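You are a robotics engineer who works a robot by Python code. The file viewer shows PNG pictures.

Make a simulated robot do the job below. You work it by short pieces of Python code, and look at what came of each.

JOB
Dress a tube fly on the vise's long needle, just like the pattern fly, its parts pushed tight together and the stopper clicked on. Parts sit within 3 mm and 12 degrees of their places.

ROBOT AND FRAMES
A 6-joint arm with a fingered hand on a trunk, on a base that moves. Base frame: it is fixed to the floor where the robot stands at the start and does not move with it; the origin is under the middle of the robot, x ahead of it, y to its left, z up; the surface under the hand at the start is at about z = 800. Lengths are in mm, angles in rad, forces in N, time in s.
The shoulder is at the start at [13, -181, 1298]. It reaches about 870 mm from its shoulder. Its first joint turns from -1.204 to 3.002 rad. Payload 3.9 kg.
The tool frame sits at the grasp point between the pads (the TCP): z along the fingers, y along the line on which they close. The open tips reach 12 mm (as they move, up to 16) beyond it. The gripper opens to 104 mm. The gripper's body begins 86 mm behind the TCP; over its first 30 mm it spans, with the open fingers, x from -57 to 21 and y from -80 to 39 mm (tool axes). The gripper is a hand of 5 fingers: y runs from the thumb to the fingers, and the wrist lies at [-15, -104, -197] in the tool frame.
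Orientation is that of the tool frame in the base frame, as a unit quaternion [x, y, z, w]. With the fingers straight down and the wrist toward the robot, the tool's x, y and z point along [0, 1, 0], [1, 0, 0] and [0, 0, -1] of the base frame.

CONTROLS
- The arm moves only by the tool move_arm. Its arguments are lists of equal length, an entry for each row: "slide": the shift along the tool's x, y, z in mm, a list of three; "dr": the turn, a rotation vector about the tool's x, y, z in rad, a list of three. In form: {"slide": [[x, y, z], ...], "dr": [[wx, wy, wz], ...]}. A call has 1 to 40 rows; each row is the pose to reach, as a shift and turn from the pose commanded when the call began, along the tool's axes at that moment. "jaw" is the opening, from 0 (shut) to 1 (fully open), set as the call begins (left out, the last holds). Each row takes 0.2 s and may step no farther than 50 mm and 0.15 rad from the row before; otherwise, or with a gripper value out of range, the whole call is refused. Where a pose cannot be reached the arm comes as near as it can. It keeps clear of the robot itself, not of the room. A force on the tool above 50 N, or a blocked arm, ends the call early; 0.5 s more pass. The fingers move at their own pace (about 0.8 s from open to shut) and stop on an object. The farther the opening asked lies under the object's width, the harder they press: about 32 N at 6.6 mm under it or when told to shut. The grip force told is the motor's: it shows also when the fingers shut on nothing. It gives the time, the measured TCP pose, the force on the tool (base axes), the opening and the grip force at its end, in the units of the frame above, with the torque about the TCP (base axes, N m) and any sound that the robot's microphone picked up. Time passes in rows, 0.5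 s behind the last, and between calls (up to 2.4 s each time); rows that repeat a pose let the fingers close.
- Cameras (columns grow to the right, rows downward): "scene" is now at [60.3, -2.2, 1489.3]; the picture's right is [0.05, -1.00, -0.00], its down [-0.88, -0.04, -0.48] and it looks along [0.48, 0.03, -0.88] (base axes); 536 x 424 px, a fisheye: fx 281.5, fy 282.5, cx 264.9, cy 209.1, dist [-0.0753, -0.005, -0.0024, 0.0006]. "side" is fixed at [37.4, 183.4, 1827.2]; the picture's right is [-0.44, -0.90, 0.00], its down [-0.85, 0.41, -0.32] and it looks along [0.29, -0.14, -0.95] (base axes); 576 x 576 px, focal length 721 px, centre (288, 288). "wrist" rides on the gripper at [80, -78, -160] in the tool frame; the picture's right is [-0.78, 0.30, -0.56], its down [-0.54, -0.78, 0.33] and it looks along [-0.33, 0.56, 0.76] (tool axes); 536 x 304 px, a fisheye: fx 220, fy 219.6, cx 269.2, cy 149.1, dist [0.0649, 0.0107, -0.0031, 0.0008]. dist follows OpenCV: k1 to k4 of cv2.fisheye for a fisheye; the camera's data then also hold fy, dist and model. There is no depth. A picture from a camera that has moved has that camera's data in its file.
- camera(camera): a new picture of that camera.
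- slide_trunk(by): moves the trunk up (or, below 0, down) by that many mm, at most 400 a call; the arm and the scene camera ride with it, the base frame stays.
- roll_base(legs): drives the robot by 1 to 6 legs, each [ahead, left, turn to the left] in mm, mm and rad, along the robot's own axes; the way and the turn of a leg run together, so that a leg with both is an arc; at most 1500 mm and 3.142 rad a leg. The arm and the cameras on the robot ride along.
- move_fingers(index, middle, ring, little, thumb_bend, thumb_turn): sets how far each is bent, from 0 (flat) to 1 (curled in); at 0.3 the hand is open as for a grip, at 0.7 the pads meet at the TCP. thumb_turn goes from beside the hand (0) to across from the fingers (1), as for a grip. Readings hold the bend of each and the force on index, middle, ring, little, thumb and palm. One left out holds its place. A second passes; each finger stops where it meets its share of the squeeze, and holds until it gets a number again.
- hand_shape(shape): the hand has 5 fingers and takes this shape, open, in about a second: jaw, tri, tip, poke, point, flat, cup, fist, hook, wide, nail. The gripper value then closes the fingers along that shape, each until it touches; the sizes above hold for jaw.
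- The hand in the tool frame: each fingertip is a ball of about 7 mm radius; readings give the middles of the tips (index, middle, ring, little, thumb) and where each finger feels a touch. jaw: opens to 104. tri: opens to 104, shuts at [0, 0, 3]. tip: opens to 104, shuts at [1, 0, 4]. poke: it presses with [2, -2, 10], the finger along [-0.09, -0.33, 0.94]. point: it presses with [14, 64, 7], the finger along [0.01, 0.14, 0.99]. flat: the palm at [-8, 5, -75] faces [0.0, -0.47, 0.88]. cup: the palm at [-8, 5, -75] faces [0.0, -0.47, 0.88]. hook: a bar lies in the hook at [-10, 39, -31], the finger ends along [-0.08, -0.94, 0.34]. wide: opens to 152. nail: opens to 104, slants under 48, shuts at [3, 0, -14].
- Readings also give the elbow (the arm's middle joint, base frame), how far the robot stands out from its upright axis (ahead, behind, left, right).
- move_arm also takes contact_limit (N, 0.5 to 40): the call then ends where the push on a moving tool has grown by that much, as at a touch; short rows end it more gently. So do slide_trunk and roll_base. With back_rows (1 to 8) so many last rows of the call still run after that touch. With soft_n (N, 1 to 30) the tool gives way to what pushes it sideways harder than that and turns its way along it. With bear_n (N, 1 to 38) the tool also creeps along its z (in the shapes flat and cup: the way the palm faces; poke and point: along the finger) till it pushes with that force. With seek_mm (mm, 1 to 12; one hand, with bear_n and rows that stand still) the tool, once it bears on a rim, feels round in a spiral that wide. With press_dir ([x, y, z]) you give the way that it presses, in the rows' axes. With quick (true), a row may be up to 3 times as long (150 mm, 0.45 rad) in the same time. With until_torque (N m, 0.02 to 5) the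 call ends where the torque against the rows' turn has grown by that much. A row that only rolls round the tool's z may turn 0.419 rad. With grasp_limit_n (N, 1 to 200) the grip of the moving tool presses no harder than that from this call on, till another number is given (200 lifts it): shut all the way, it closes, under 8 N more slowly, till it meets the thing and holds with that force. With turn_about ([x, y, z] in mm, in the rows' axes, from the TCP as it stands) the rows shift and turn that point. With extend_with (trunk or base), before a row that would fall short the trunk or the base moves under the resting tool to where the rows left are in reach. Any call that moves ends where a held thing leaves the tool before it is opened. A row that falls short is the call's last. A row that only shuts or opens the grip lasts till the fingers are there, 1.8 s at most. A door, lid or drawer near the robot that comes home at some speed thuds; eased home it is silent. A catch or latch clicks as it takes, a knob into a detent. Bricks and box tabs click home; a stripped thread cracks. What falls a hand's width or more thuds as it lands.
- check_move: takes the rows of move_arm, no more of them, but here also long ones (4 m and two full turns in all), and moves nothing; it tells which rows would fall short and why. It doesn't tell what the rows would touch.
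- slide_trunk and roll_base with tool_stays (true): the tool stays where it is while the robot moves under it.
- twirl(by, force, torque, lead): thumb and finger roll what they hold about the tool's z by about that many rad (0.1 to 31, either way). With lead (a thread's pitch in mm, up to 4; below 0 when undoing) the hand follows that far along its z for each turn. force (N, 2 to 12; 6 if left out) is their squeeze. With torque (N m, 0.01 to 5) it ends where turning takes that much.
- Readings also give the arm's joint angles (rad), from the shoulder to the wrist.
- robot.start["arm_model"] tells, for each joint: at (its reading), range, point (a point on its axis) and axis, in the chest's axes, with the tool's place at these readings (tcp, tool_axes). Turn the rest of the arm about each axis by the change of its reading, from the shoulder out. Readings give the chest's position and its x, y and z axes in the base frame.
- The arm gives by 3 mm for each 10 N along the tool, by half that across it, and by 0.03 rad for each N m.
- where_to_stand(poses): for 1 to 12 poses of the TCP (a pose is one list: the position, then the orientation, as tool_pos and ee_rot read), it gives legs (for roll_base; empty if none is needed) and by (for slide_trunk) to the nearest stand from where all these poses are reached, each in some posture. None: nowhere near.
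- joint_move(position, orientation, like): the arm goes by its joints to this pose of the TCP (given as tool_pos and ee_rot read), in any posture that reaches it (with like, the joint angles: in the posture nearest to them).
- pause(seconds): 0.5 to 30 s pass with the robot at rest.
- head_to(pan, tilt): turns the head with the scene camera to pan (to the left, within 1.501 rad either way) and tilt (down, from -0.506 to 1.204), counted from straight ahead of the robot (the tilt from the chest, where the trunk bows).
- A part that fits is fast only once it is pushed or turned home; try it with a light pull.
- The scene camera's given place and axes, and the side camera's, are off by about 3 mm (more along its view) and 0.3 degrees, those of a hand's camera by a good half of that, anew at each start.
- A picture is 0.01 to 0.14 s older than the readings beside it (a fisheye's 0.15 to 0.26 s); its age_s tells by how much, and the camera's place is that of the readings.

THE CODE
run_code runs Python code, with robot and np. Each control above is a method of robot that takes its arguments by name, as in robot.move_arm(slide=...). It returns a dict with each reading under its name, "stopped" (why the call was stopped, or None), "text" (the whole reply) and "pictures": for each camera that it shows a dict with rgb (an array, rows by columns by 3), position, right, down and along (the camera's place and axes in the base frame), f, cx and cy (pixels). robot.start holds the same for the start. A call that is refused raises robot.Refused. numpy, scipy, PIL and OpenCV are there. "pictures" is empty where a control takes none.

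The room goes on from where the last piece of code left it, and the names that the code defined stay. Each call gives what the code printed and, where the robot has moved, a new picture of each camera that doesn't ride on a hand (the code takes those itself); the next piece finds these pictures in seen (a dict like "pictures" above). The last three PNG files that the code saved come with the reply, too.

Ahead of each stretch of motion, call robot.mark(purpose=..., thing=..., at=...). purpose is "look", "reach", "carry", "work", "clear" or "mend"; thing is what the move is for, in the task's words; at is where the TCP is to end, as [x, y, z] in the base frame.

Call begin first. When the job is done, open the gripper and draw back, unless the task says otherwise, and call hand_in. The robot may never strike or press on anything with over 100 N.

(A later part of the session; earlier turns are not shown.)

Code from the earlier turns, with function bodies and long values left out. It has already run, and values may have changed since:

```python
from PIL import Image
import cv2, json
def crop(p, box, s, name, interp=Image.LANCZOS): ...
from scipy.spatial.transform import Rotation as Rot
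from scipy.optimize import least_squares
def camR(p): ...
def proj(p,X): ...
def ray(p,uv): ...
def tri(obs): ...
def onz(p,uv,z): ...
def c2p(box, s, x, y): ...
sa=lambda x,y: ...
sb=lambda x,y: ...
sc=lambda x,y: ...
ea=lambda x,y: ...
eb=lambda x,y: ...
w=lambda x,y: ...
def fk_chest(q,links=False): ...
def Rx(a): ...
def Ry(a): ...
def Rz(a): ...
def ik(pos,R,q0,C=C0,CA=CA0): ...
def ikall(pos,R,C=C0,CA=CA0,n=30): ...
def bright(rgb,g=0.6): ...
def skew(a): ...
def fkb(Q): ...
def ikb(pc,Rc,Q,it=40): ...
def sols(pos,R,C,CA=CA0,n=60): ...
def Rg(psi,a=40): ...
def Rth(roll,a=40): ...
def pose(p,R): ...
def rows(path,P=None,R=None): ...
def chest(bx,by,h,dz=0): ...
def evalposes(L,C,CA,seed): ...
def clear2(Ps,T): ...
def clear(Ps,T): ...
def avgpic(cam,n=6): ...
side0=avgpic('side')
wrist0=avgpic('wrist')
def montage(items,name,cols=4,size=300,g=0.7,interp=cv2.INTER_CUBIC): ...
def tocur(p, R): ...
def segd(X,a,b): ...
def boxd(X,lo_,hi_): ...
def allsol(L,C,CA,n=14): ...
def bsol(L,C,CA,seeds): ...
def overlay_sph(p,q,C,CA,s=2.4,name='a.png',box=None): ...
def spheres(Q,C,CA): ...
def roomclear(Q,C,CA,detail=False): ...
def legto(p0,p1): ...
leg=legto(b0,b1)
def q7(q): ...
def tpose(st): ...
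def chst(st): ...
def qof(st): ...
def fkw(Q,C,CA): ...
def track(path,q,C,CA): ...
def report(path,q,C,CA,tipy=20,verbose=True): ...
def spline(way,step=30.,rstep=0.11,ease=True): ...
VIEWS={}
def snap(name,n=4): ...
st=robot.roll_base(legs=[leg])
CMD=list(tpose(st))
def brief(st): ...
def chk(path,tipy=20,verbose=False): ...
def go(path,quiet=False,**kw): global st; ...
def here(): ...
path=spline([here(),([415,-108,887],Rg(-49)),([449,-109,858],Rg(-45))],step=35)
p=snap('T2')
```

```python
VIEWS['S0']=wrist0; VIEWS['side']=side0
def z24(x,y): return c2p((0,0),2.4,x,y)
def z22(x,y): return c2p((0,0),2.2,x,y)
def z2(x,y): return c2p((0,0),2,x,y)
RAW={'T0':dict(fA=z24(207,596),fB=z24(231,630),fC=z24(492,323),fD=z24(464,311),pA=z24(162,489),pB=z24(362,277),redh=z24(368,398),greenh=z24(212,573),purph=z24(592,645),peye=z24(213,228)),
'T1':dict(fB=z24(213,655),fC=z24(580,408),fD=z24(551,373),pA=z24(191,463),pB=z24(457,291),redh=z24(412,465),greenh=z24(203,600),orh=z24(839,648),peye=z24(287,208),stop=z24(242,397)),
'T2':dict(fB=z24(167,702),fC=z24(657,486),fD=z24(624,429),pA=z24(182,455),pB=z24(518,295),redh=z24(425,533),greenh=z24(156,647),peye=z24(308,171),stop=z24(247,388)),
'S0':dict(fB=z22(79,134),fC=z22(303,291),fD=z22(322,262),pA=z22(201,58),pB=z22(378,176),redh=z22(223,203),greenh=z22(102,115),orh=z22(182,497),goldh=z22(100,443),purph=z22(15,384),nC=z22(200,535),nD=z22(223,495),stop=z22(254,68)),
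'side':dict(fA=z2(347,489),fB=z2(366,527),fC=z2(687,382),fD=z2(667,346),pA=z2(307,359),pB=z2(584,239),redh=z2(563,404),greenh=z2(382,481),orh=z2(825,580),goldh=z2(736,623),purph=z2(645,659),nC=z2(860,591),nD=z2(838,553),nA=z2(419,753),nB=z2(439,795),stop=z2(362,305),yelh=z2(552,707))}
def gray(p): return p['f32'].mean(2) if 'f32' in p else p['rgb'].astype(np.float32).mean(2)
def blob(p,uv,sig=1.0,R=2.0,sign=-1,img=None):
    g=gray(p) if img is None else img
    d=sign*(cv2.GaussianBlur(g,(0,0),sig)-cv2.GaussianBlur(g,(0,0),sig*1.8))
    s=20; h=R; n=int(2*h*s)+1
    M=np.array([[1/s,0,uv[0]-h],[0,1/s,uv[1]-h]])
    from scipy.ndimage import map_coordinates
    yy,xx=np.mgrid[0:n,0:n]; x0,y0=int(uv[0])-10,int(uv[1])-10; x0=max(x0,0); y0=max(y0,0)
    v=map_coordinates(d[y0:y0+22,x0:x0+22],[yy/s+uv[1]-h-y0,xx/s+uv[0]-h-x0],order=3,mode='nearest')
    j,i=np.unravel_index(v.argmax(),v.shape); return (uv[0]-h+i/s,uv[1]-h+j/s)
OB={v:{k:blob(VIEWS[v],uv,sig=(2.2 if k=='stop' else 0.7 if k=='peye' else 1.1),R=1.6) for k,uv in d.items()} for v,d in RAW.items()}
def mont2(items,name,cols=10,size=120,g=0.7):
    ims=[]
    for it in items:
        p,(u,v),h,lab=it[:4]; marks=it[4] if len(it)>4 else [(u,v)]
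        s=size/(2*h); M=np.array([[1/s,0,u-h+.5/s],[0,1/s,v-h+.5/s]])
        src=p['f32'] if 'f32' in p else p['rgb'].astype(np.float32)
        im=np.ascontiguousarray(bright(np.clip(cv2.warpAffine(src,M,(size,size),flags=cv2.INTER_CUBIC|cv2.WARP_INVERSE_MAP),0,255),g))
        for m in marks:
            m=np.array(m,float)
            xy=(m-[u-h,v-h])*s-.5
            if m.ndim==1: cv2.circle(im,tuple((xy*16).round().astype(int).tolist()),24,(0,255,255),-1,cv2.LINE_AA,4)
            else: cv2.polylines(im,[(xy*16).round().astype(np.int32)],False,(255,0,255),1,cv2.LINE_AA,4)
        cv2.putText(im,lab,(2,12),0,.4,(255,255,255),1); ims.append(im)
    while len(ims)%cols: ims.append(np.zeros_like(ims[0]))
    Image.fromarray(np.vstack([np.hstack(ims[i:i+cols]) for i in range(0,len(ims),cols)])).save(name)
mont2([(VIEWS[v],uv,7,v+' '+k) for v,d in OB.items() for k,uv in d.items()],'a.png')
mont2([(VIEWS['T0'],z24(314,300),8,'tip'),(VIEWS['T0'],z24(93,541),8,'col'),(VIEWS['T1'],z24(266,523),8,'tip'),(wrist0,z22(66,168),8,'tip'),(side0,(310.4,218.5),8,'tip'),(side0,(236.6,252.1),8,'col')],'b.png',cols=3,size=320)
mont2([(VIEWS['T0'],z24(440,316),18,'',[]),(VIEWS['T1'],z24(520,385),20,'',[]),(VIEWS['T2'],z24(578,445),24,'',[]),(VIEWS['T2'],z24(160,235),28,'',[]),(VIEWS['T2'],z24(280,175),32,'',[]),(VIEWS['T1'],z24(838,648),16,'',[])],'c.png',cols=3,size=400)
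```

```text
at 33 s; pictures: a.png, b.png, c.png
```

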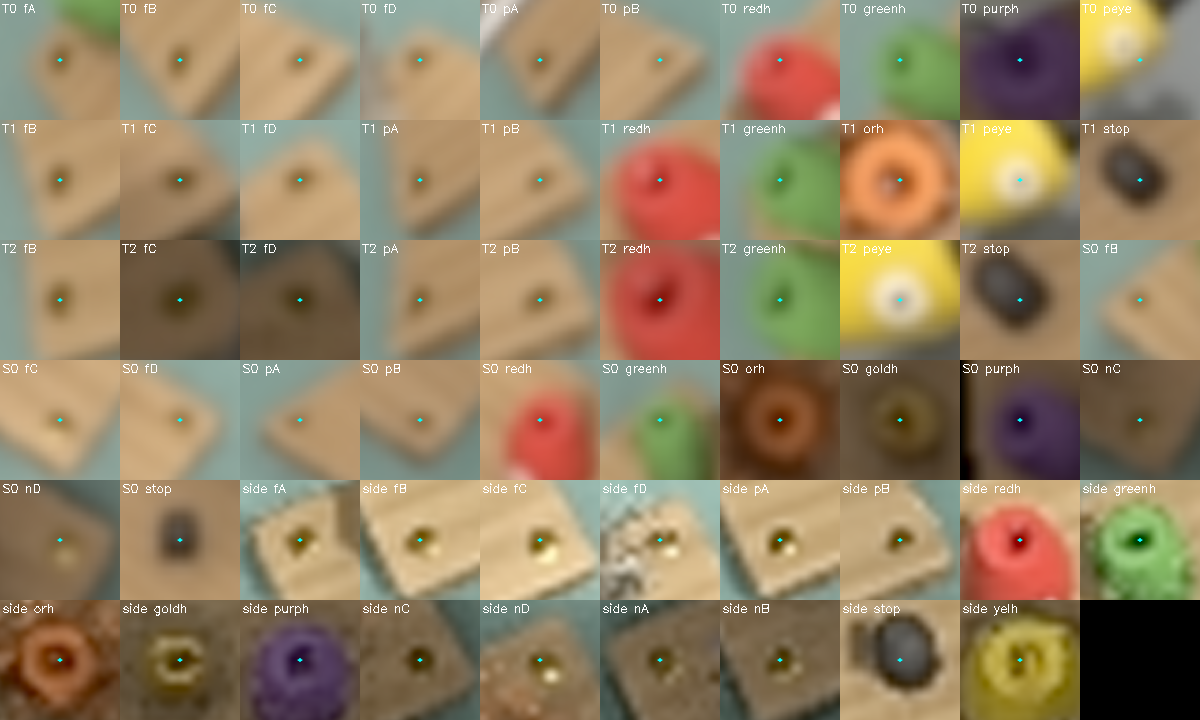

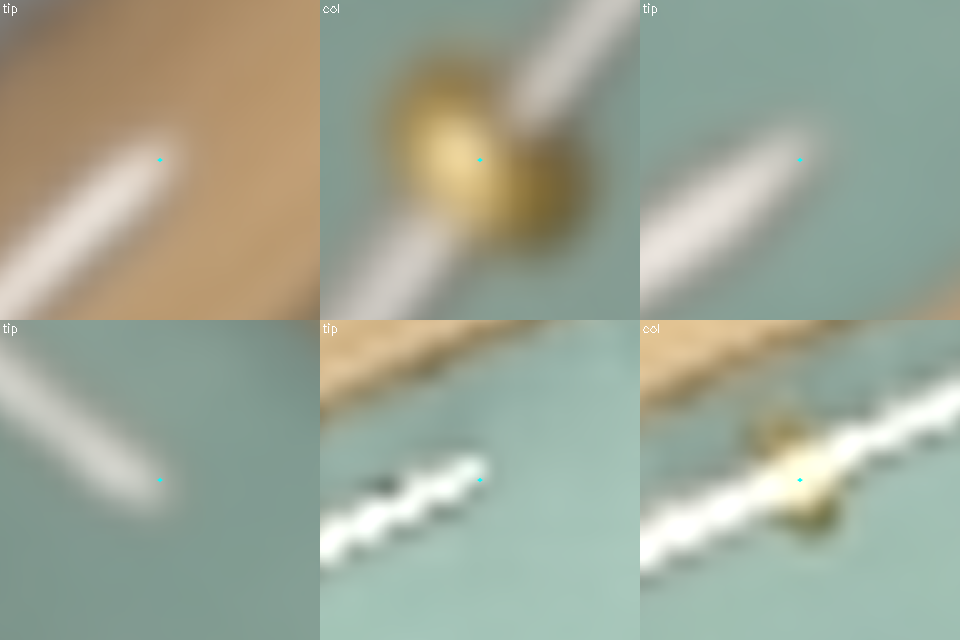

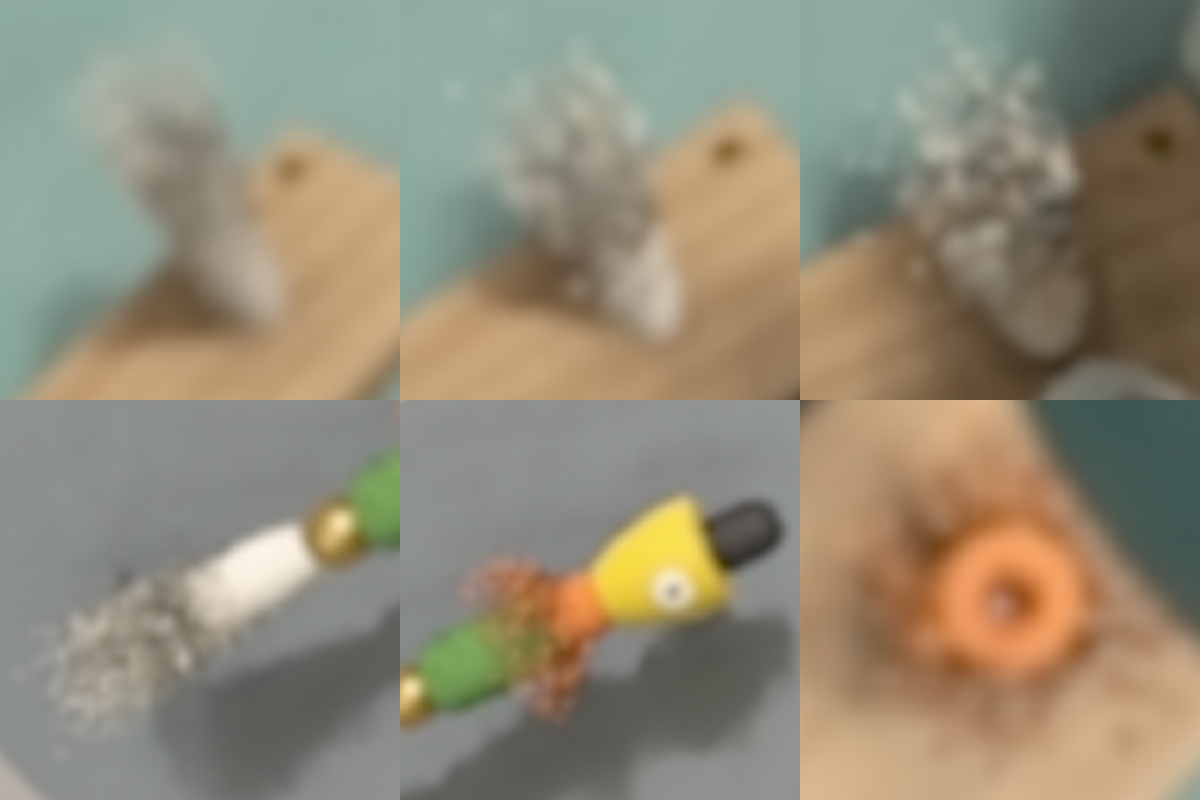

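```python
from scipy.ndimage import map_coordinates
def samp(p,uv):
    src=p['f32'] if 'f32' in p else p['rgb'].astype(np.float32); uv=np.atleast_2d(uv)
    return np.stack([map_coordinates(src[...,c],[uv[:,1],uv[:,0]],order=1,mode='nearest') for c in range(3)],1)
def ridge(p,uv,t,hw=6.):
    n=np.array([-t[1],t[0]])/np.hypot(*t); t=np.array(t)/np.hypot(*t); s=np.linspace(-hw,hw,81)
    c=np.mean([samp(p,np.array(uv)+k*t+s[:,None]*n) for k in (-1.5,-.75,0,.75,1.5)],0)
    a,b=c[:6].mean(0),c[-6:].mean(0)
    if np.abs(a-b).max()>22: return None
    d=c-(a+(b-a)*((s+hw)/(2*hw))[:,None]); 
    k=np.linalg.norm(d,axis=1).argmax()
    # chroma-heavy signal: less sensitive to shading across the needle
    ch=d-d.mean(1,keepdims=True); v=ch[k]/np.linalg.norm(ch[k]); g=ch@v
    if g.max()<8: return None
    g=np.clip(g/g.max(),0,None); w_=np.where(g>0.25,g-0.25,0); m=(w_*s).sum()/w_.sum(); wd=(g>0.5).sum()*(s[1]-s[0])
    return np.array(uv)+m*n,wd
def needlepts(p,uvA,uvB,A3,B3,ys,hw=6.):
    out=[]
    for y in ys:
        X=A3+(B3-A3)*(y-A3[1])/(B3[1]-A3[1]); uv=proj(p,X); t=proj(p,X+[0,1,0])-uv
        uv=uv+uvA
        if not(6<uv[0]<p['rgb'].shape[1]-6 and 6<uv[1]<p['rgb'].shape[0]-6): continue
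        r_=ridge(p,uv,t,hw)
        if r_ is None: continue
        r_=ridge(p,r_[0],t,hw)
        if r_ is not None: out.append((r_[0],r_[1]/np.linalg.norm(t)))
    return out
def offs(uv0,h,size,x,y): return (uv0[0]-h+(x+.5)*2*h/size,uv0[1]-h+(y+.5)*2*h/size)
OB['T0']['tip']=offs(z24(314,300),8,320,172,143); OB['T0']['col']=offs(z24(93,541),8,320,167,152)
OB['T1']['tip']=offs(z24(266,523),8,320,172,138); OB['S0']['tip']=offs(z22(66,168),8,320,165,178)
OB['side']['tip']=offs((310.4,218.5),8,320,170,144); OB['side']['col']=offs((236.6,252.1),8,320,157,154)
for v in OB:
    for k in ('stop',): OB[v].pop(k,None)
OB['T0'].pop('peye',None); OB['S0'].pop('nD',None); OB['T1']['orh']=offs(z24(838,648),16,400,212,198)
L0={}
for k in set(k for d in OB.values() for k in d):
    o=[(VIEWS[v],OB[v][k]) for v in OB if k in OB[v]]
    if len(o)>1: L0[k],res_=tri(o); print(k,L0[k],res_)
A3=L0['tip']; B3=L0['col']
NP={}
for v in ('T0','T1','S0','side'):
    p=VIEWS[v]; d=np.array(OB[v]['tip'])-proj(p,A3)
    o=needlepts(p,d,None,A3,B3,[y for y in range(2,130,6) if not 88<y<112],hw=7 if v=='T1' else 5)
    NP[v]=[x[0] for x in o]; print(v,len(o),np.round([x[1] for x in o],1))
```

```text
fC [ 453.73 -115.26  812.66] [ 0.26 -0.57 -0.44 -0.09 -1.03 -0.97  0.1   1.3   0.53  1.48]
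tip [367.15  -9.19 985.11] [ 0.26 -0.36 -0.81 -0.15  0.94  1.28 -0.47  0.87]
peye [635.43 -23.35 917.61] [ 0.13  0.87 -0.03 -0.69]
fD [ 488.57 -115.66  810.13] [ 0.12 -0.35  0.04 -0.04 -1.4  -0.77  0.66  1.02  0.66  1.35]
greenh [470.96 133.29 835.56] [ 0.59 -0.06  0.53 -0.35 -1.44 -0.29  0.83  0.85 -0.23  0.77]
purph [262.18  19.92 839.04] [-1.04 -0.68 -0.24  0.89  0.09  0.86]
nC [ 246.84 -150.37  816.02] [ 0.09  0.89 -0.74 -0.37]
pA [606.11 143.63 807.22] [ 0.72  0.01  0.64 -0.11 -1.56 -0.39  0.92  0.64 -0.26  0.5 ]
fA [488.6  157.93 809.61] [-0.03 -0.54 -0.18  0.49]
pB [ 605.48 -100.32  808.6 ] [ 0.62  0.17  0.3   0.05 -1.52 -0.95  1.19  0.87  0.04  1.04]
col [366.07  95.74 985.52] [ 0.05 -0.56 -0.44  0.88]
goldh [262.93 -55.63 823.25] [-0.06  0.51 -0.38 -0.29]
orh [ 263.22 -129.35  825.96] [-0.08 -0.01 -0.03  0.76 -0.5  -0.36]
fB [455.14 157.98 807.61] [ 0.33 -0.24  0.37 -0.56 -1.15 -0.05  0.55  0.86 -0.23  0.75]
redh [469.82 -17.35 832.13] [-0.    0.01 -0.32  0.09 -1.04 -0.68  1.07  1.23  0.68  1.17]
T0 6 [3.5 3.5 3.4 3.5 3.5 4.3]
T1 9 [3.5 3.6 3.7 3.9 4.  4.1 4.2 4.4 4.3]
S0 3 [5.9 6.2 5.9]
side 0 []
at 33 s; pictures: none, as the robot has not moved
```

```python
def ridge_l(p,uv,t,hw=4.):
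    n=np.array([-t[1],t[0]])/np.hypot(*t); t=np.array(t)/np.hypot(*t); s=np.linspace(-hw,hw,81)
    c=np.mean([samp(p,np.array(uv)+k*t+s[:,None]*n) for k in np.linspace(-3,3,13)],0)[:,0]
    g=c-np.linspace(c[:6].mean(),c[-6:].mean(),81); g/=g.max(); w_=np.where(g>.3,g-.3,0); return np.array(uv)+n*(w_*s).sum()/w_.sum()
NP['side']=[]
for y in [0,12,24,36,48,60,72,84,112,122]:
    X=A3+(B3-A3)*(y-A3[1])/(B3[1]-A3[1]); uv=proj(side0,X); t=proj(side0,X+[0,1,0])-uv
    NP['side'].append(ridge_l(side0,ridge_l(side0,uv,t),t))
def adj(p,he,dv=None):
    # he: mount correction in camera axes (3 shift, 3 rot); dv: pose correction in base axes
    R=camR(p); pos=np.array(p['position'],float)+R.T@he[:3]; R=Rot.from_rotvec(he[3:6]).as_matrix()@R
    if dv is not None:
        D=Rot.from_rotvec(dv[3:]).as_matrix(); pos=pos+dv[:3]; R=R@D.T
    q={k:p[k] for k in p if k not in('position','right','down','along')}; q.update(position=pos,right=R[0],down=R[1],along=R[2]); return q
def linres(p,pts,A,B):
    n=np.cross(A-p['position'],B-p['position']); n/=np.linalg.norm(n)
    return np.array([ray(p,uv)[1]@n*p['f'] for uv in pts])
def BA(sigv={},verbose=True):
    names=[k for k in sorted(set(k for d in OB.values() for k in d)) if sum(k in d for d in OB.values())>1]
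    for k in names:
        if k not in L0: L0[k]=tri([(VIEWS[v],OB[v][k]) for v in OB if k in OB[v]])[0]
    vs=[v for v in OB if v!='side']
    def unpack(x):
        he=x[:6]*[1,1,1,1e-3,1e-3,1e-3]; sd=x[6:12]*[1,1,1,1e-3,1e-3,1e-3]
        dv={v:x[12+6*i:18+6*i]*[1,1,1,1e-3,1e-3,1e-3] for i,v in enumerate(vs)}
        L={k:x[12+6*len(vs)+3*i:][:3] for i,k in enumerate(names)}
        cams={v:adj(VIEWS[v],he,dv[v]) for v in vs}; cams['side']=adj(side0,sd); return he,sd,dv,L,cams
    def f(x):
        he,sd,dv,L,cams=unpack(x); r_=[he[:3]/1.2,he[3:]/.0025,sd[:3]/2.5,sd[3:]/.004]
        for v in vs:
            a,b=sigv.get(v,(.3,.0012)); r_+=[dv[v][:3]/a,dv[v][3:]/b]
        for v in OB:
            ks=[k for k in OB[v] if k in L]
            if ks:
                e=np.atleast_2d(proj(cams[v],[L[k] for k in ks]))-np.array([OB[v][k] for k in ks])
                r_.append((e/np.array([[.6 if k in('tip',) else .4 if k[-1]=='h' or k=='col' else .3] for k in ks])).ravel())
            if len(NP.get(v,[])): r_.append(linres(cams[v],NP[v],L['tip'],L['col'])/(.12*np.sqrt(len(NP[v]))))
        zs=np.array([L[k][2] for k in L if k[0] in 'fn' and len(k)==2]); r_.append((zs-zs.mean())/.3)
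        r_.append([(L['tip'][2]-L['col'][2])/.5])
        return np.concatenate(r_)
    x0=np.r_[np.zeros(12+6*len(vs)),np.concatenate([L0[k] for k in names])]
    r_=least_squares(f,x0,loss='soft_l1',f_scale=1.5)
    he,sd,dv,L,cams=unpack(r_.x); cov=np.linalg.inv(r_.jac.T@r_.jac); sg=np.sqrt(np.diag(cov))
    if verbose:
        print('he',r_.x[:6],'+-',sg[:6]); print('side',r_.x[6:12],'+-',sg[6:12]); print('rms',np.sqrt(np.mean(r_.fun**2)))
        for i,v in enumerate(vs): print(v,r_.x[12+6*i:18+6*i])
        for i,k in enumerate(names): print(k,L[k],sg[12+6*len(vs)+3*i:][:3])
    return he,sd,dv,L,cams
HE,SD,DV,LM,CAM=BA({'S0':(2,.004)})
for v in NP: print(v,linres(CAM[v],NP[v],LM['tip'],LM['col']))
```

```text
he [-0.35  0.49  0.86  0.01 -0.84  1.01] +- [0.97 1.01 1.26 1.6  1.92 2.06]
side [-0.69  0.   -1.25  2.22 -0.49 -2.  ] +- [1.88 1.71 2.33 1.74 1.91 2.32]
rms 0.580078726199629
T0 [ 0.01 -0.14 -0.15 -0.02  1.63 -0.91]
T1 [-0.08  0.12 -0.4  -0.45  0.65 -0.84]
T2 [ 0.09  0.06  0.81  0.95 -2.63  3.54]
S0 [-1.   -3.27  1.5   0.    1.12 -0.19]
col [365.97  95.78 983.7 ] [1.03 0.91 1.53]
fA [488.75 158.45 806.35] [1.3  1.09 2.  ]
fB [454.78 158.16 806.24] [1.19 1.1  1.98]
fC [ 456.21 -116.35  806.37] [1.2  1.21 2.  ]
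fD [ 490.08 -116.28  806.26] [1.25 1.21 2.  ]
goldh [261.59 -56.39 815.6 ] [1.16 1.25 2.38]
greenh [470.62 133.43 834.27] [1.21 1.09 1.98]
nC [ 245.3  -152.63  806.35] [1.18 1.4  2.  ]
orh [ 262.09 -131.32  816.95] [1.14 1.32 2.37]
pA [605.5  143.65 806.07] [1.54 1.16 2.2 ]
pB [ 605.21 -100.39  807.35] [1.66 1.23 2.25]
peye [617.48 -25.76 924.97] [5.65 1.49 2.95]
purph [261.7   19.76 833.62] [1.08 1.09 2.21]
redh [470.18 -17.14 830.13] [1.24 1.08 2.11]
tip [366.75  -9.39 983.72] [0.98 0.98 1.52]
T0 [-0.08 -0.09  0.06  0.02  0.02 -0.19]
T1 [ 0.01  0.03  0.01 -0.01 -0.01  0.03  0.09  0.05  0.05]
S0 [-0.05  0.01  0.02]
side [-0.18 -0.09 -0.08 -0.07 -0.05  0.06  0.05  0.08  0.01 -0.  ]
at 33 s; pictures: none, as the robot has not moved
```

```python
old=VIEWS['T2']
for i in range(3):
    q_=robot.camera(camera='wrist')['pictures']['wrist']
    print(q_['position'],np.round(q_['along'],4).tolist(),q_['age_s'],np.abs(q_['rgb']-old['f32']).mean())
print(old['position'],np.round(old['along'],4).tolist())
pn=avgpic('wrist',4)
for k,uv in OB['T2'].items(): print(k,np.array(blob(pn,uv,sig=1.1 if k!='peye' else .7,R=1.6))-uv, proj(adj(pn,HE),LM[k])-uv)
for v in ('S0','T0','T1','T2'):
    p=VIEWS[v]; s_=p.get('st',robot.start); P,R=tpose(s_)
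    print(v,R.T@(p['position']-P),np.round(camR(p)@R,4).ravel().tolist())
```

```text
[ 364.9  -82.2 1029.3] [0.5581, -0.2304, -0.7972] 0.213 5.673287
[ 364.9  -82.2 1029.3] [0.5581, -0.2304, -0.7972] 0.213 6.7300835
[ 364.9  -82.2 1029.3] [0.5581, -0.2304, -0.7972] 0.213 8.536134
[ 364.9  -82.2 1029.3] [0.5581, -0.2304, -0.7972]
fB [0. 0.] [-1.11  0.35]
fC [ 0.05 -0.05] [-0.79 -1.21]
fD [0. 0.] [-1.08 -0.69]
pA [-0.05  0.05] [-1.62 -0.1 ]
pB [0. 0.] [-1.27 -0.74]
redh [0.   0.05] [-0.78 -0.51]
greenh [-0.05  0.  ] [-1.42  0.12]
peye [0. 0.] [-1.43 -0.96]
S0 [  82.02  -78.62 -158.47] [-0.7763, 0.2939, -0.5577, -0.5341, -0.7766, 0.3342, -0.3348, 0.5573, 0.7598]
T0 [  80.35  -76.36 -159.53] [-0.7761, 0.298, -0.5558, -0.5355, -0.777, 0.331, -0.3332, 0.5545, 0.7626]
T1 [  80.73  -76.68 -159.44] [-0.7749, 0.2949, -0.5592, -0.5346, -0.7778, 0.3306, -0.3374, 0.5551, 0.7603]
T2 [  79.05  -78.68 -158.48] [-0.7761, 0.2946, -0.5575, -0.5341, -0.7771, 0.3329, -0.3352, 0.5561, 0.7605]
at 33 s; pictures: none, as the robot has not moved
```

```python
s2=robot.pause(seconds=0.5); brief(s2); brief(st)
q_=robot.camera(camera='wrist')['pictures']['wrist']; P,R=tpose(s2)
print(q_['position'],np.round(q_['along'],4).tolist(),R.T@(q_['position']-P))
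for v in ('S0','pre_drive','T0','T1','T2'):
    p=VIEWS[v]; s_=p.get('st',robot.start); P,R=tpose(s_)
    Pf,Rf=fkw(qof(s_),*chst(s_))[0]
    print(v,'cam in tool',R.T@(p['position']-P),'cam in fk',Rf.T@(p['position']-Pf),'fk-tcp',Pf-P,np.degrees(Rot.from_matrix(Rf@R.T).as_rotvec()))
```

```text
{'stopped': None, 'time': 33.1, 'tool_pos': [450.2, -109.0, 857.0], 'ee_rot': [0.869, 0.36, 0.315, -0.13], 'force': [-0.7, 0.2, 0.0], 'moment': [0.0, -0.01, -0.05], 'grip_width': 35.8, 'grip_force': 0.2, 'finger forces': [0.0, 0.0, 0.0, 0.0, 0.0, 0.1]}
  tips [-0.1, 24.1, 4.2] [0.0, -25.1, 2.7] q [0.253, 0.744, 0.0, 1.044, 0.714, -0.504, 0.956] trunk [-400.0, 57.0]
   mean force : [-0.1, 0.47, -0.21]
{'stopped': None, 'time': 32.6, 'tool_pos': [449.9, -108.9, 857.2], 'ee_rot': [0.868, 0.36, 0.316, -0.13], 'force': [-1.0, -0.3, -0.2], 'moment': [-0.01, -0.01, 0.04], 'grip_width': 35.8, 'grip_force': 0.1, 'finger forces': [0.0, 0.0, 0.0, 0.0, 0.1, 0.0]}
  tips [-0.1, 24.1, 4.2] [0.0, -25.1, 2.7] q [0.253, 0.744, 0.0, 1.044, 0.719, -0.504, 0.951] trunk [-400.0, 57.0]
   joints allow a turn about the tool's z of : [1.047, -0.175]
[ 365.3  -81.9 1029.2] [0.5595, -0.2307, -0.796] [  78.94  -79.04 -158.48]
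S0 cam in tool [  82.02  -78.62 -158.47] cam in fk [  77.09  -76.46 -157.44] fk-tcp [-1.93  4.26  1.48] [-0.26 -0.07  0.04]
pre_drive cam in tool [  78.34  -78.3  -159.92] cam in fk [  77.58  -75.   -157.72] fk-tcp [-1.39  2.75  2.29] [-0.17  0.19 -0.05]
T0 cam in tool [  80.35  -76.36 -159.53] cam in fk [  79.69  -74.16 -158.15] fk-tcp [-0.98  1.44  1.68] [-0.2   0.02  0.02]
T1 cam in tool [  80.73  -76.68 -159.44] cam in fk [  78.58  -74.21 -158.15] fk-tcp [-1.07  1.81  2.36] [-0.18  0.09 -0.1 ]
T2 cam in tool [  79.05  -78.68 -158.48] cam in fk [  76.25  -74.96 -156.69] fk-tcp [-1.7   2.74  3.35] [-0.24 -0.07  0.07]
at 33 s; pictures: scene, side
```

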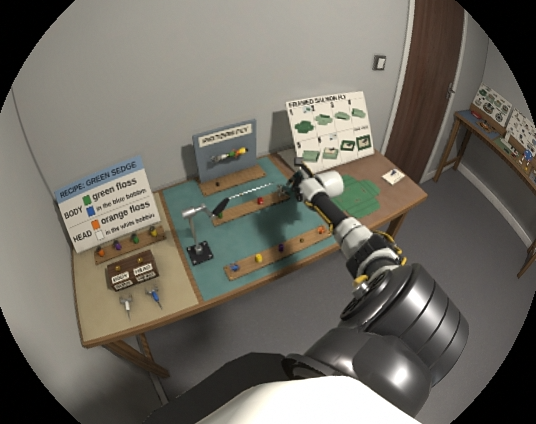

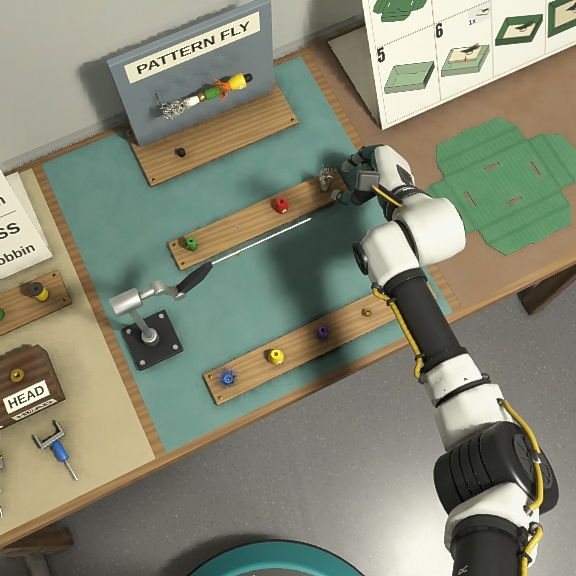

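```python
st=s2
SIG={v:(0.9,.0025) for v in OB}; SIG['S0']=(1.5,.003)
HE,SD,DV,LM,CAM=BA(SIG)
def circ(p,c,ax,r_,n=40):
    ax=np.array(ax,float); ax/=np.linalg.norm(ax); a=np.cross(ax,[.31,.57,.76]); a/=np.linalg.norm(a); b=np.cross(ax,a)
    return proj(p,[np.array(c)+r_*(a*np.cos(t)+b*np.sin(t)) for t in np.linspace(0,2*np.pi,n)])
def ball(p,c,r_): return circ(p,c,np.array(c)-p['position'],r_)
def tube(p,base,ax,prof): return [circ(p,np.array(base)+h*np.array(ax),ax,r_) for h,r_ in prof]
ZR=np.mean([LM[k][2] for k in LM if k[0] in 'fn' and len(k)==2])-0.3; print(ZR)
tb=np.array([LM['redh'][0],LM['redh'][1]-75.2,ZR])
it=[]
for v,h in (('T0',14),('T1',16),('T2',20),('S0',14),('side',14)):
    c=CAM[v]; it.append((c,proj(c,tb+[0,0,14]),h,v,tube(c,tb,[0,0,1],[(0,4),(10,5.5),(22,5.5)])))
c=CAM['T2']; rb=np.r_[LM['redh'][:2],ZR]
it.append((c,proj(c,rb+[0,0,12]),20,'red',tube(c,rb,[0,0,1],[(0,11),(24,6.5),(24,2.5)])))
mont2(it,'a.png',cols=3,size=400)
# hand-eye: mean of given mounts
def mount(p,s_):
    P,R=tpose(s_); return R.T@(p['position']-P), camR(p)@R
ms=[mount(VIEWS[v],VIEWS[v].get('st',robot.start)) for v in ('S0','pre_drive','T0','T1','T2')]
MC=np.mean([m[0] for m in ms],0); MR=Rot.from_matrix([m[1] for m in ms]).mean().as_matrix(); print(MC,MR)
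def toolcam(p,mc=None):
    q={k:p[k] for k in p}; q.update(position=MC if mc is None else mc,right=MR[0],down=MR[1],along=MR[2]); return q
it=[]
for v in ('T0','T2'):
    c=toolcam(VIEWS[v],np.array([80,-78,-160.])); ft=VIEWS[v]['st']['fingertips']
    for j in (0,4): it.append((c,proj(c,ft[j]),20,v,[ball(c,ft[j],7),proj(c,ft[j])]))
mont2(it,'b.png',cols=2,size=450)
```

```text
he [-0.32  1.04  0.07 -0.08  0.06  1.07] +- [0.98 1.13 1.16 1.74 1.93 2.15]
side [-0.47  0.75  0.45  2.16 -0.07 -1.53] +- [1.91 1.78 2.31 1.85 1.96 2.41]
rms 0.4329571758036614
T0 [ 0.19 -0.39 -0.43  0.31  2.1  -1.06]
T1 [-0.01  0.79 -0.71 -1.14  0.4  -1.55]
T2 [ 0.14  0.14  1.09  1.47 -2.49  5.47]
S0 [-0.82 -1.95  0.82 -0.45  0.32  0.17]
col [365.04  96.17 984.16] [1.23 1.13 1.58]
fA [487.41 158.81 807.49] [1.57 1.35 2.1 ]
fB [453.47 158.52 807.43] [1.46 1.35 2.09]
fC [ 455.14 -115.17  807.5 ] [1.39 1.32 2.1 ]
fD [ 488.96 -115.08  807.39] [1.47 1.33 2.1 ]
goldh [261.03 -55.51 816.62] [1.32 1.34 2.46]
greenh [469.21 133.8  835.5 ] [1.48 1.32 2.07]
nC [ 244.85 -151.46  807.49] [1.32 1.45 2.1 ]
orh [ 261.63 -130.14  817.59] [1.29 1.39 2.45]
pA [603.67 144.13 807.42] [1.81 1.4  2.28]
pB [603.65 -99.11 808.59] [1.87 1.37 2.35]
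peye [614.53 -24.98 926.46] [5.81 1.64 3.02]
purph [261.14  20.42 834.64] [1.27 1.23 2.3 ]
redh [469.1  -16.24 831.05] [1.47 1.23 2.19]
tip [365.8   -8.53 984.17] [1.17 1.12 1.58]
807.1611847066265
[  80.1   -77.73 -159.17] [[-0.78  0.3  -0.56]
 [-0.53 -0.78  0.33]
 [-0.34  0.56  0.76]]
at 33 s; pictures: a.png, b.png
```

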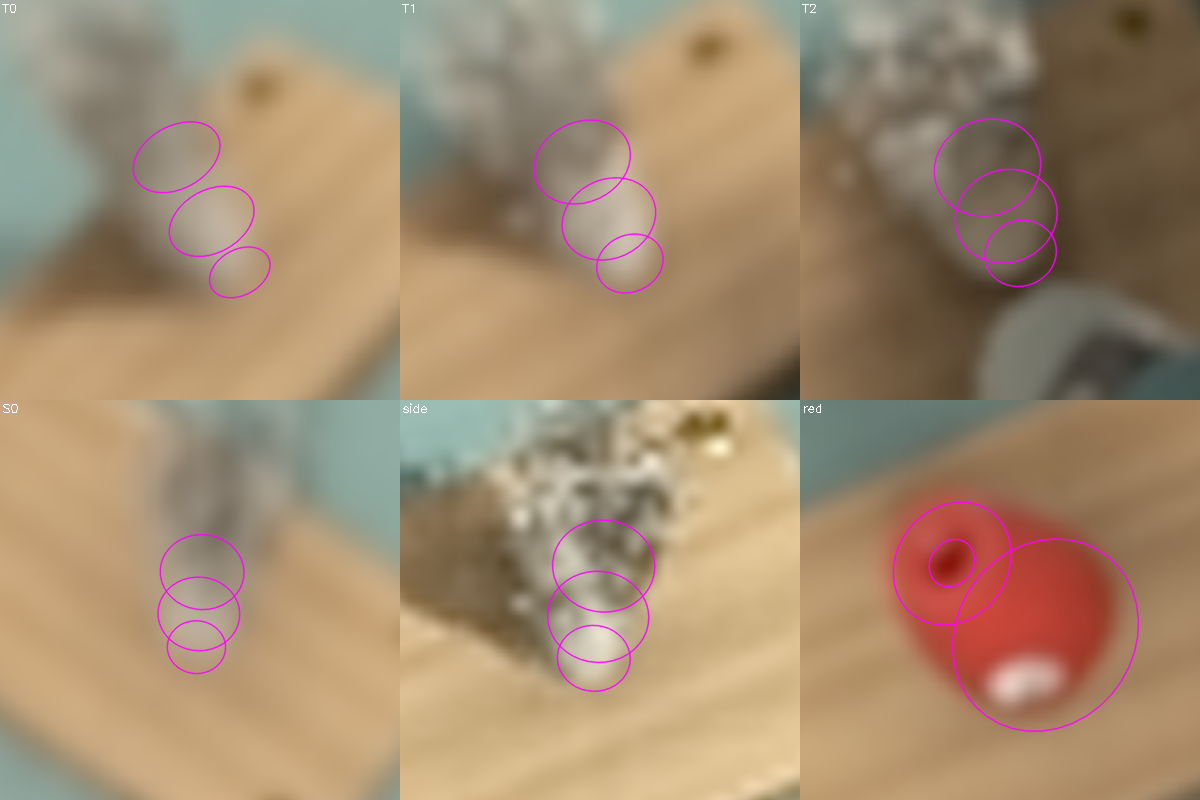

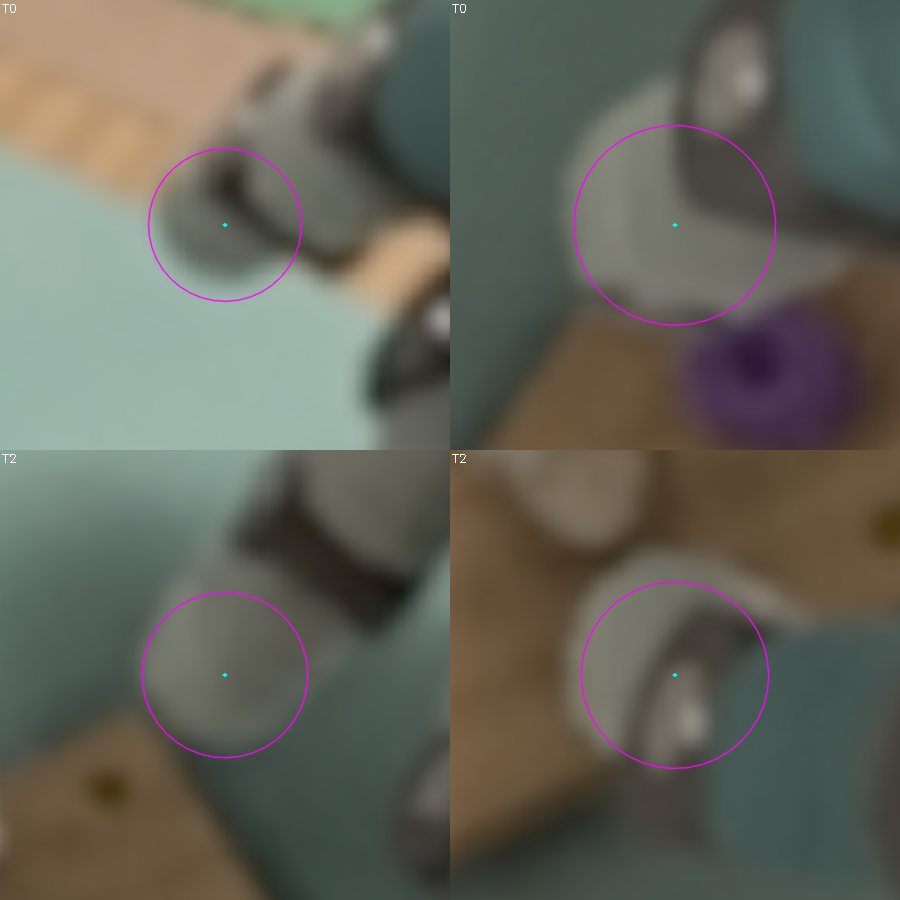

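```python
def mountfix():
    global MCt,MRt
    MCt=MC+MR.T@HE[:3]; MRt=Rot.from_rotvec(HE[3:]).as_matrix()@MR
mountfix()
def tool_from_cam(c):
    R=camR(c).T@MRt; return c['position']-R@MCt,R
def toolcam(p):
    q={k:p[k] for k in p}; q.update(position=MCt,right=MRt[0],down=MRt[1],along=MRt[2]); return q
for v in ('T0','T1','T2'):
    P,R=tool_from_cam(CAM[v]); P2,R2=tpose(VIEWS[v]['st']); print(v,'reading-map',P2-P,np.degrees(Rot.from_matrix(R2@R.T).as_rotvec()))
PINCH=np.array([0,0,3.6])
def tcp_for(pt,R,off=PINCH): return np.array(pt,float)-R@off
P,R=tool_from_cam(CAM['T2']); dP=tpose(st)[0]-P
tailxy=np.array([469.5,-90.3]); Rt_=Rg(-45)
g=tcp_for([*tailxy,820],Rt_)+dP; print(g)
path=spline([here(),(g+[-3,-3,12],Rt_),(g,Rt_)],step=14)
chk(path,24)
```

```text
T0 reading-map [-0.44  1.34  0.16] [-0.1  -0.05 -0.09]
T1 reading-map [-0.27  0.28  0.26] [ 0.07 -0.16  0.12]
T2 reading-map [ 0.17 -1.26 -0.08] [-0.11  0.16 -0.26]
[468.34 -93.3  822.47]
n4 e0.0 m0.72 sv29 body157 room29 tips166 dq0.08 [ 0.45  0.65  0.76  0.81 -0.43  0.68]
at 33 s; pictures: none, as the robot has not moved
```

```python
go(path,contact_limit=6)
p=snap('T3')
SIGB={'stop':2.2,'peye':.7}
def locate(p,names,prior=(1.0,.003),needle=False,show=None,R=2.6):
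    c=adj(p,HE); H,W=p['rgb'].shape[:2]
    for it_ in range(2):
        ob={}
        for k in names:
            uv=proj(c,LM[k])
            if 8<uv[0]<W-8 and 5<uv[1]<H-5: ob[k]=blob(p,uv,sig=SIGB.get(k,1.2),R=R if it_==0 else 1.5)
        def f(x):
            c=adj(p,HE,x*[1,1,1,1e-3,1e-3,1e-3])
            return np.r_[x[:3]/prior[0],x[3:]*1e-3/prior[1],np.concatenate([(proj(c,LM[k])-ob[k])/.3 for k in ob])]
        r_=least_squares(f,np.zeros(6),loss='soft_l1',f_scale=1.5); c=adj(p,HE,r_.x*[1,1,1,1e-3,1e-3,1e-3])
    print('locate',r_.x,{k:(proj(c,LM[k])-ob[k]).round(1).tolist() for k in ob})
    return c,ob
c3,ob=locate(p,['fB','pA','pB','redh','greenh','peye'])
P,R=tool_from_cam(c3); print('pinch in map',P+R@PINCH)
crop(bright(p['rgb'],.8),(0,0,536,304),2.4,'a.png')
tb=np.r_[tailxy,ZR]; tc=toolcam(p); ft=st['fingertips']
mont2([(c3,proj(c3,tb+[0,0,18]),36,'',[]),(c3,proj(c3,tb+[0,0,18]),36,'',tube(c3,tb,[0,0,1],[(0,4.5),(13,5.5),(22,6)])+[proj(tc,[ft[0],ft[4]]),ball(tc,ft[0],7),ball(tc,ft[4],7)])],'b.png',cols=2,size=600,g=.6)
```

```text
{'stopped': None, 'time': 35.9, 'tool_pos': [466.0, -93.4, 823.0], 'ee_rot': [0.869, 0.36, 0.315, -0.13], 'force': [0.0, -0.1, 0.3], 'moment': [0.0, -0.03, 0.01], 'grip_width': 35.8, 'grip_force': 0.1, 'finger forces': [0.0, 0.1, 0.0, 0.0, 0.0, 0.0]}
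  tips [-0.1, 24.1, 4.2] [0.0, -25.1, 2.7] q [0.405, 0.649, 0.0, 0.826, 0.745, -0.443, 0.77] trunk [-400.0, 57.0]
   joints allow a turn about the tool's z of : [0.873, 0.0]
  err [-2.34 -0.1   0.53] [-0.16  0.09 -0.01]
locate [ 0.56  0.2   0.68 -0.85 -0.96 -3.83] {'pA': [0.3, 0.1], 'pB': [-0.0, 0.0], 'redh': [0.0, 0.2], 'greenh': [-0.1, -0.2], 'peye': [-0.1, -0.2]}
pinch in map [467.9  -91.32 820.13]
at 36 s; pictures: scene, side, a.png, b.png
```

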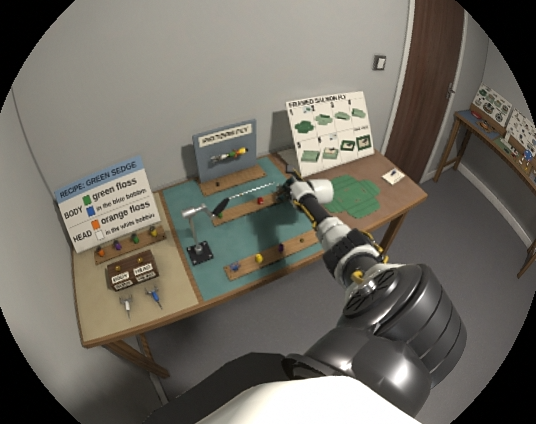

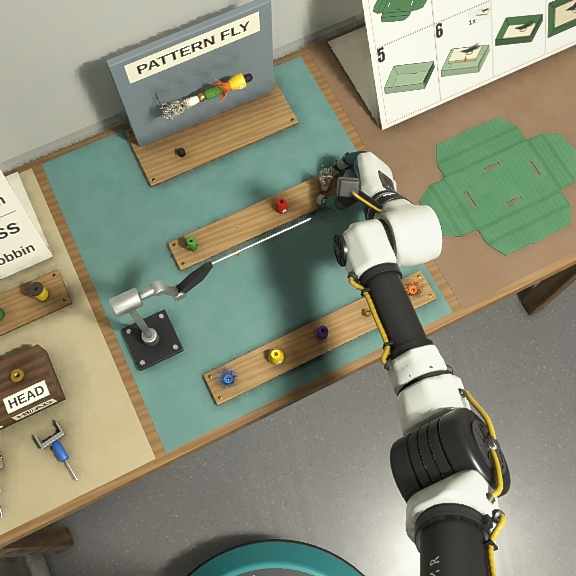

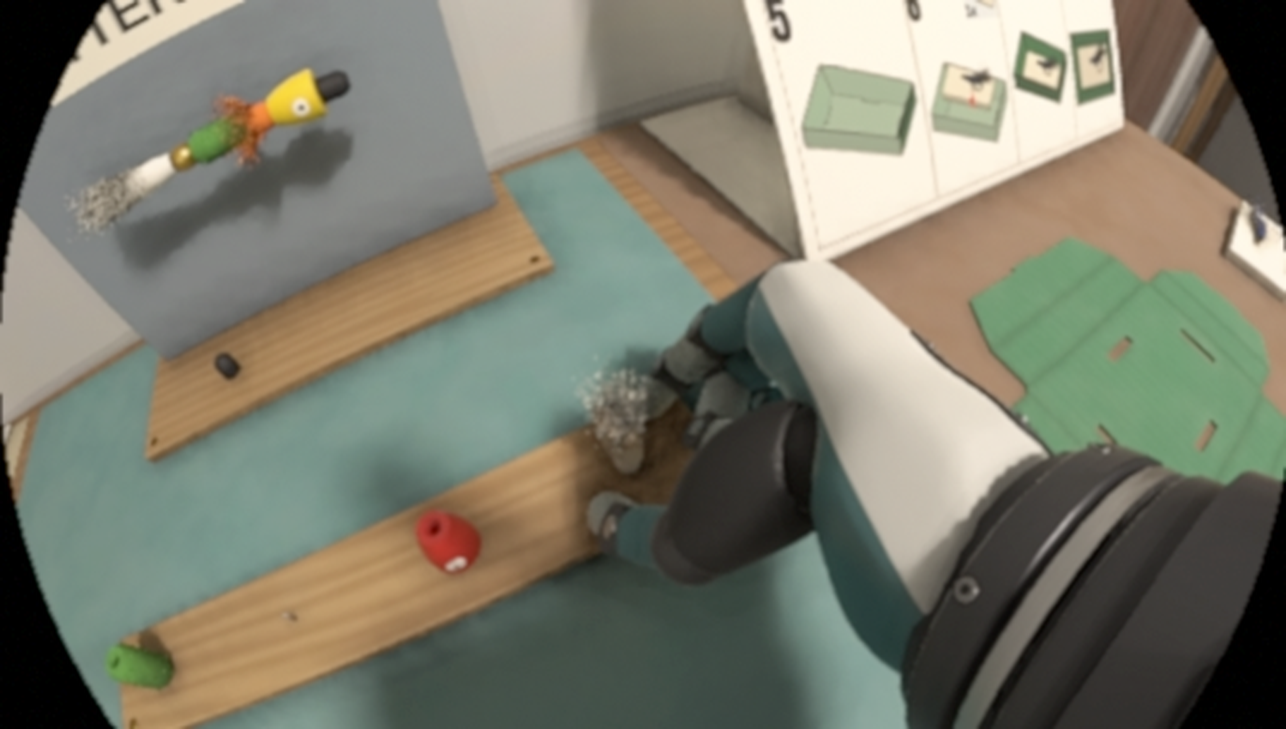

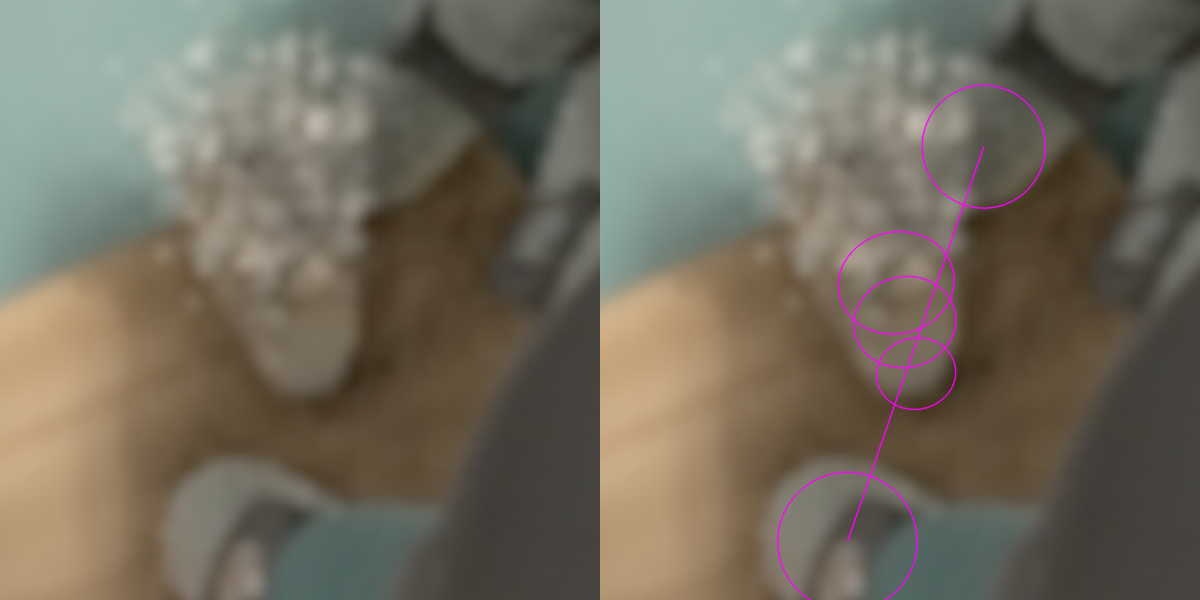

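```python
def nudge(d,n=1,hold=0,**kw):
    P,R=here(); d=np.array(d,float)
    return go([(P+d*(i+1)/n,R) for i in range(n)]+[(P+d,R)]*hold,**kw)
nudge([1.5,1.2,0])
p=snap('T4'); c4,ob=locate(p,['pA','pB','redh','greenh','peye'])
P,R=tool_from_cam(c4); e=np.r_[tailxy,820]-(P+R@PINCH); print('left',e)
if np.abs(e[:2]).max()<1.2:
    nudge([0,0,0],hold=2,jaw=0,grasp_limit_n=20); print(st['text'])
    p=snap('T5')
    mont2([(VIEWS['T4'],(259,181),36,'',[]),(p,(259,181),36,'',[])],'b.png',cols=2,size=600,g=.6)
```

```text
{'stopped': None, 'time': 36.5, 'tool_pos': [468.0, -92.8, 822.7], 'ee_rot': [0.869, 0.36, 0.315, -0.129], 'force': [-0.1, 0.5, 1.3], 'moment': [-0.02, 0.0, -0.01], 'grip_width': 35.8, 'grip_force': 0.0, 'finger forces': [0.0, 0.0, 0.0, 0.0, 0.0, 0.0]}
  tips [-0.1, 24.1, 4.2] [0.0, -25.1, 2.7] q [0.415, 0.646, 0.0, 0.812, 0.75, -0.442, 0.757] trunk [-400.0, 57.0]
   joints allow a turn about the tool's z of : [0.873, 0.0]
  err [ 0.5 -0.6 -0.3] [-0.1  -0.04 -0.04]
locate [-1.15  0.21  0.51 -0.87  0.55 -3.72] {'pA': [0.3, 0.1], 'pB': [-0.0, 0.1], 'redh': [-0.0, 0.3], 'greenh': [-0.0, -0.2], 'peye': [-0.1, -0.3]}
left [ 1.54  1.3  -0.85]
at 36 s; pictures: scene, side
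```

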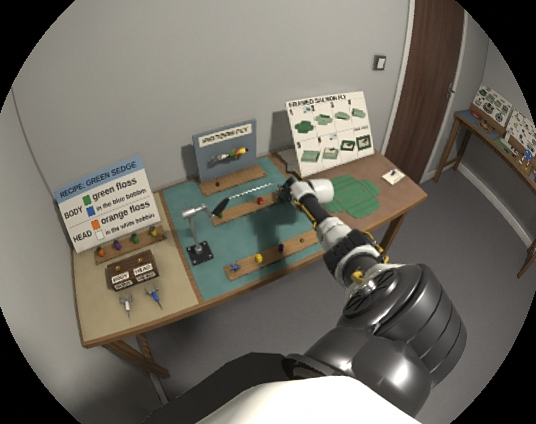

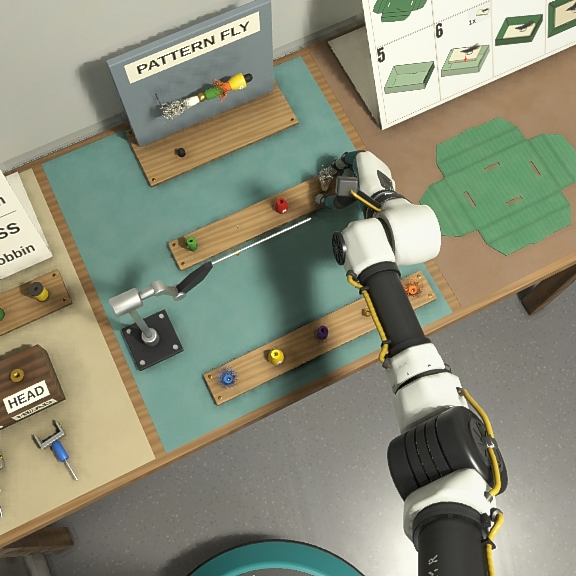

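```python
def shift(pa,pb,uv,h=12,mask=None):
    def hp(p): g=gray(p); return cv2.GaussianBlur(g,(0,0),.7)-cv2.GaussianBlur(g,(0,0),6)
    A=hp(pa);B=hp(pb); yy,xx=np.mgrid[-h:h+1,-h:h+1]; yy=yy+uv[1]; xx=xx+uv[0]
    a=map_coordinates(A,[yy,xx],order=1).ravel()
    def f(d):
        b=map_coordinates(B,[yy+d[1],xx+d[0]],order=3,prefilter=False).ravel(); return (b-b.mean())/b.std()-(a-a.mean())/a.std()
    best=min(([dx,dy] for dx in range(-4,5,2) for dy in range(-4,5,2)),key=lambda d:(f(d)**2).sum())
    return least_squares(f,np.array(best,float)+.01,diff_step=None,x_scale=1).x
for nm,uv,h in [('tail',(256,175),9),('tailbase',(260,191),6),('red',(187,225),14),('green',(58,278),12),('stopper',(94,152),8),('head',(124,42),14),('card',(358,45),20),('box',(470,145),16),('thumb',(254,217),8),('hand',(402,246),10)]:
    print(nm,shift(VIEWS['T3'],VIEWS['T4'],uv,h))
a3=adj(VIEWS['T3'],HE); a4=adj(VIEWS['T4'],HE)
print('expected by given camera poses',proj(a4,[*tailxy,820])-proj(a3,[*tailxy,820]), a4['position']-a3['position'])
print('expected by nudge',proj(c3,np.r_[tailxy,820]-[1.5,1.2,0])-proj(c3,[*tailxy,820]))
tb=np.r_[tailxy,ZR]; p=VIEWS['T4']; tc=toolcam(p); ft=st['fingertips']
mont2([(VIEWS['T3'],(259,181),30,'',[proj(tc,[ft[0],ft[4]])]),(p,(259,181),30,'',[proj(tc,[ft[0],ft[4]]),proj(tc,PINCH)])],'b.png',cols=2,size=600,g=.6)
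```

```text
tail [0.51 2.42]
tailbase [-0.41  0.59]
red [-0.27  0.34]
green [0.24 0.05]
stopper [0.07 0.28]
head [0.15 0.75]
card [-0.44  0.68]
box [-0.67  0.55]
thumb [ 0.   -0.02]
hand [ 0.01 -0.  ]
expected by given camera poses [0.85 2.43] [ 1.8 -0.2  0.9]
expected by nudge [1.96 0.71]
at 36 s; pictures: b.png
```

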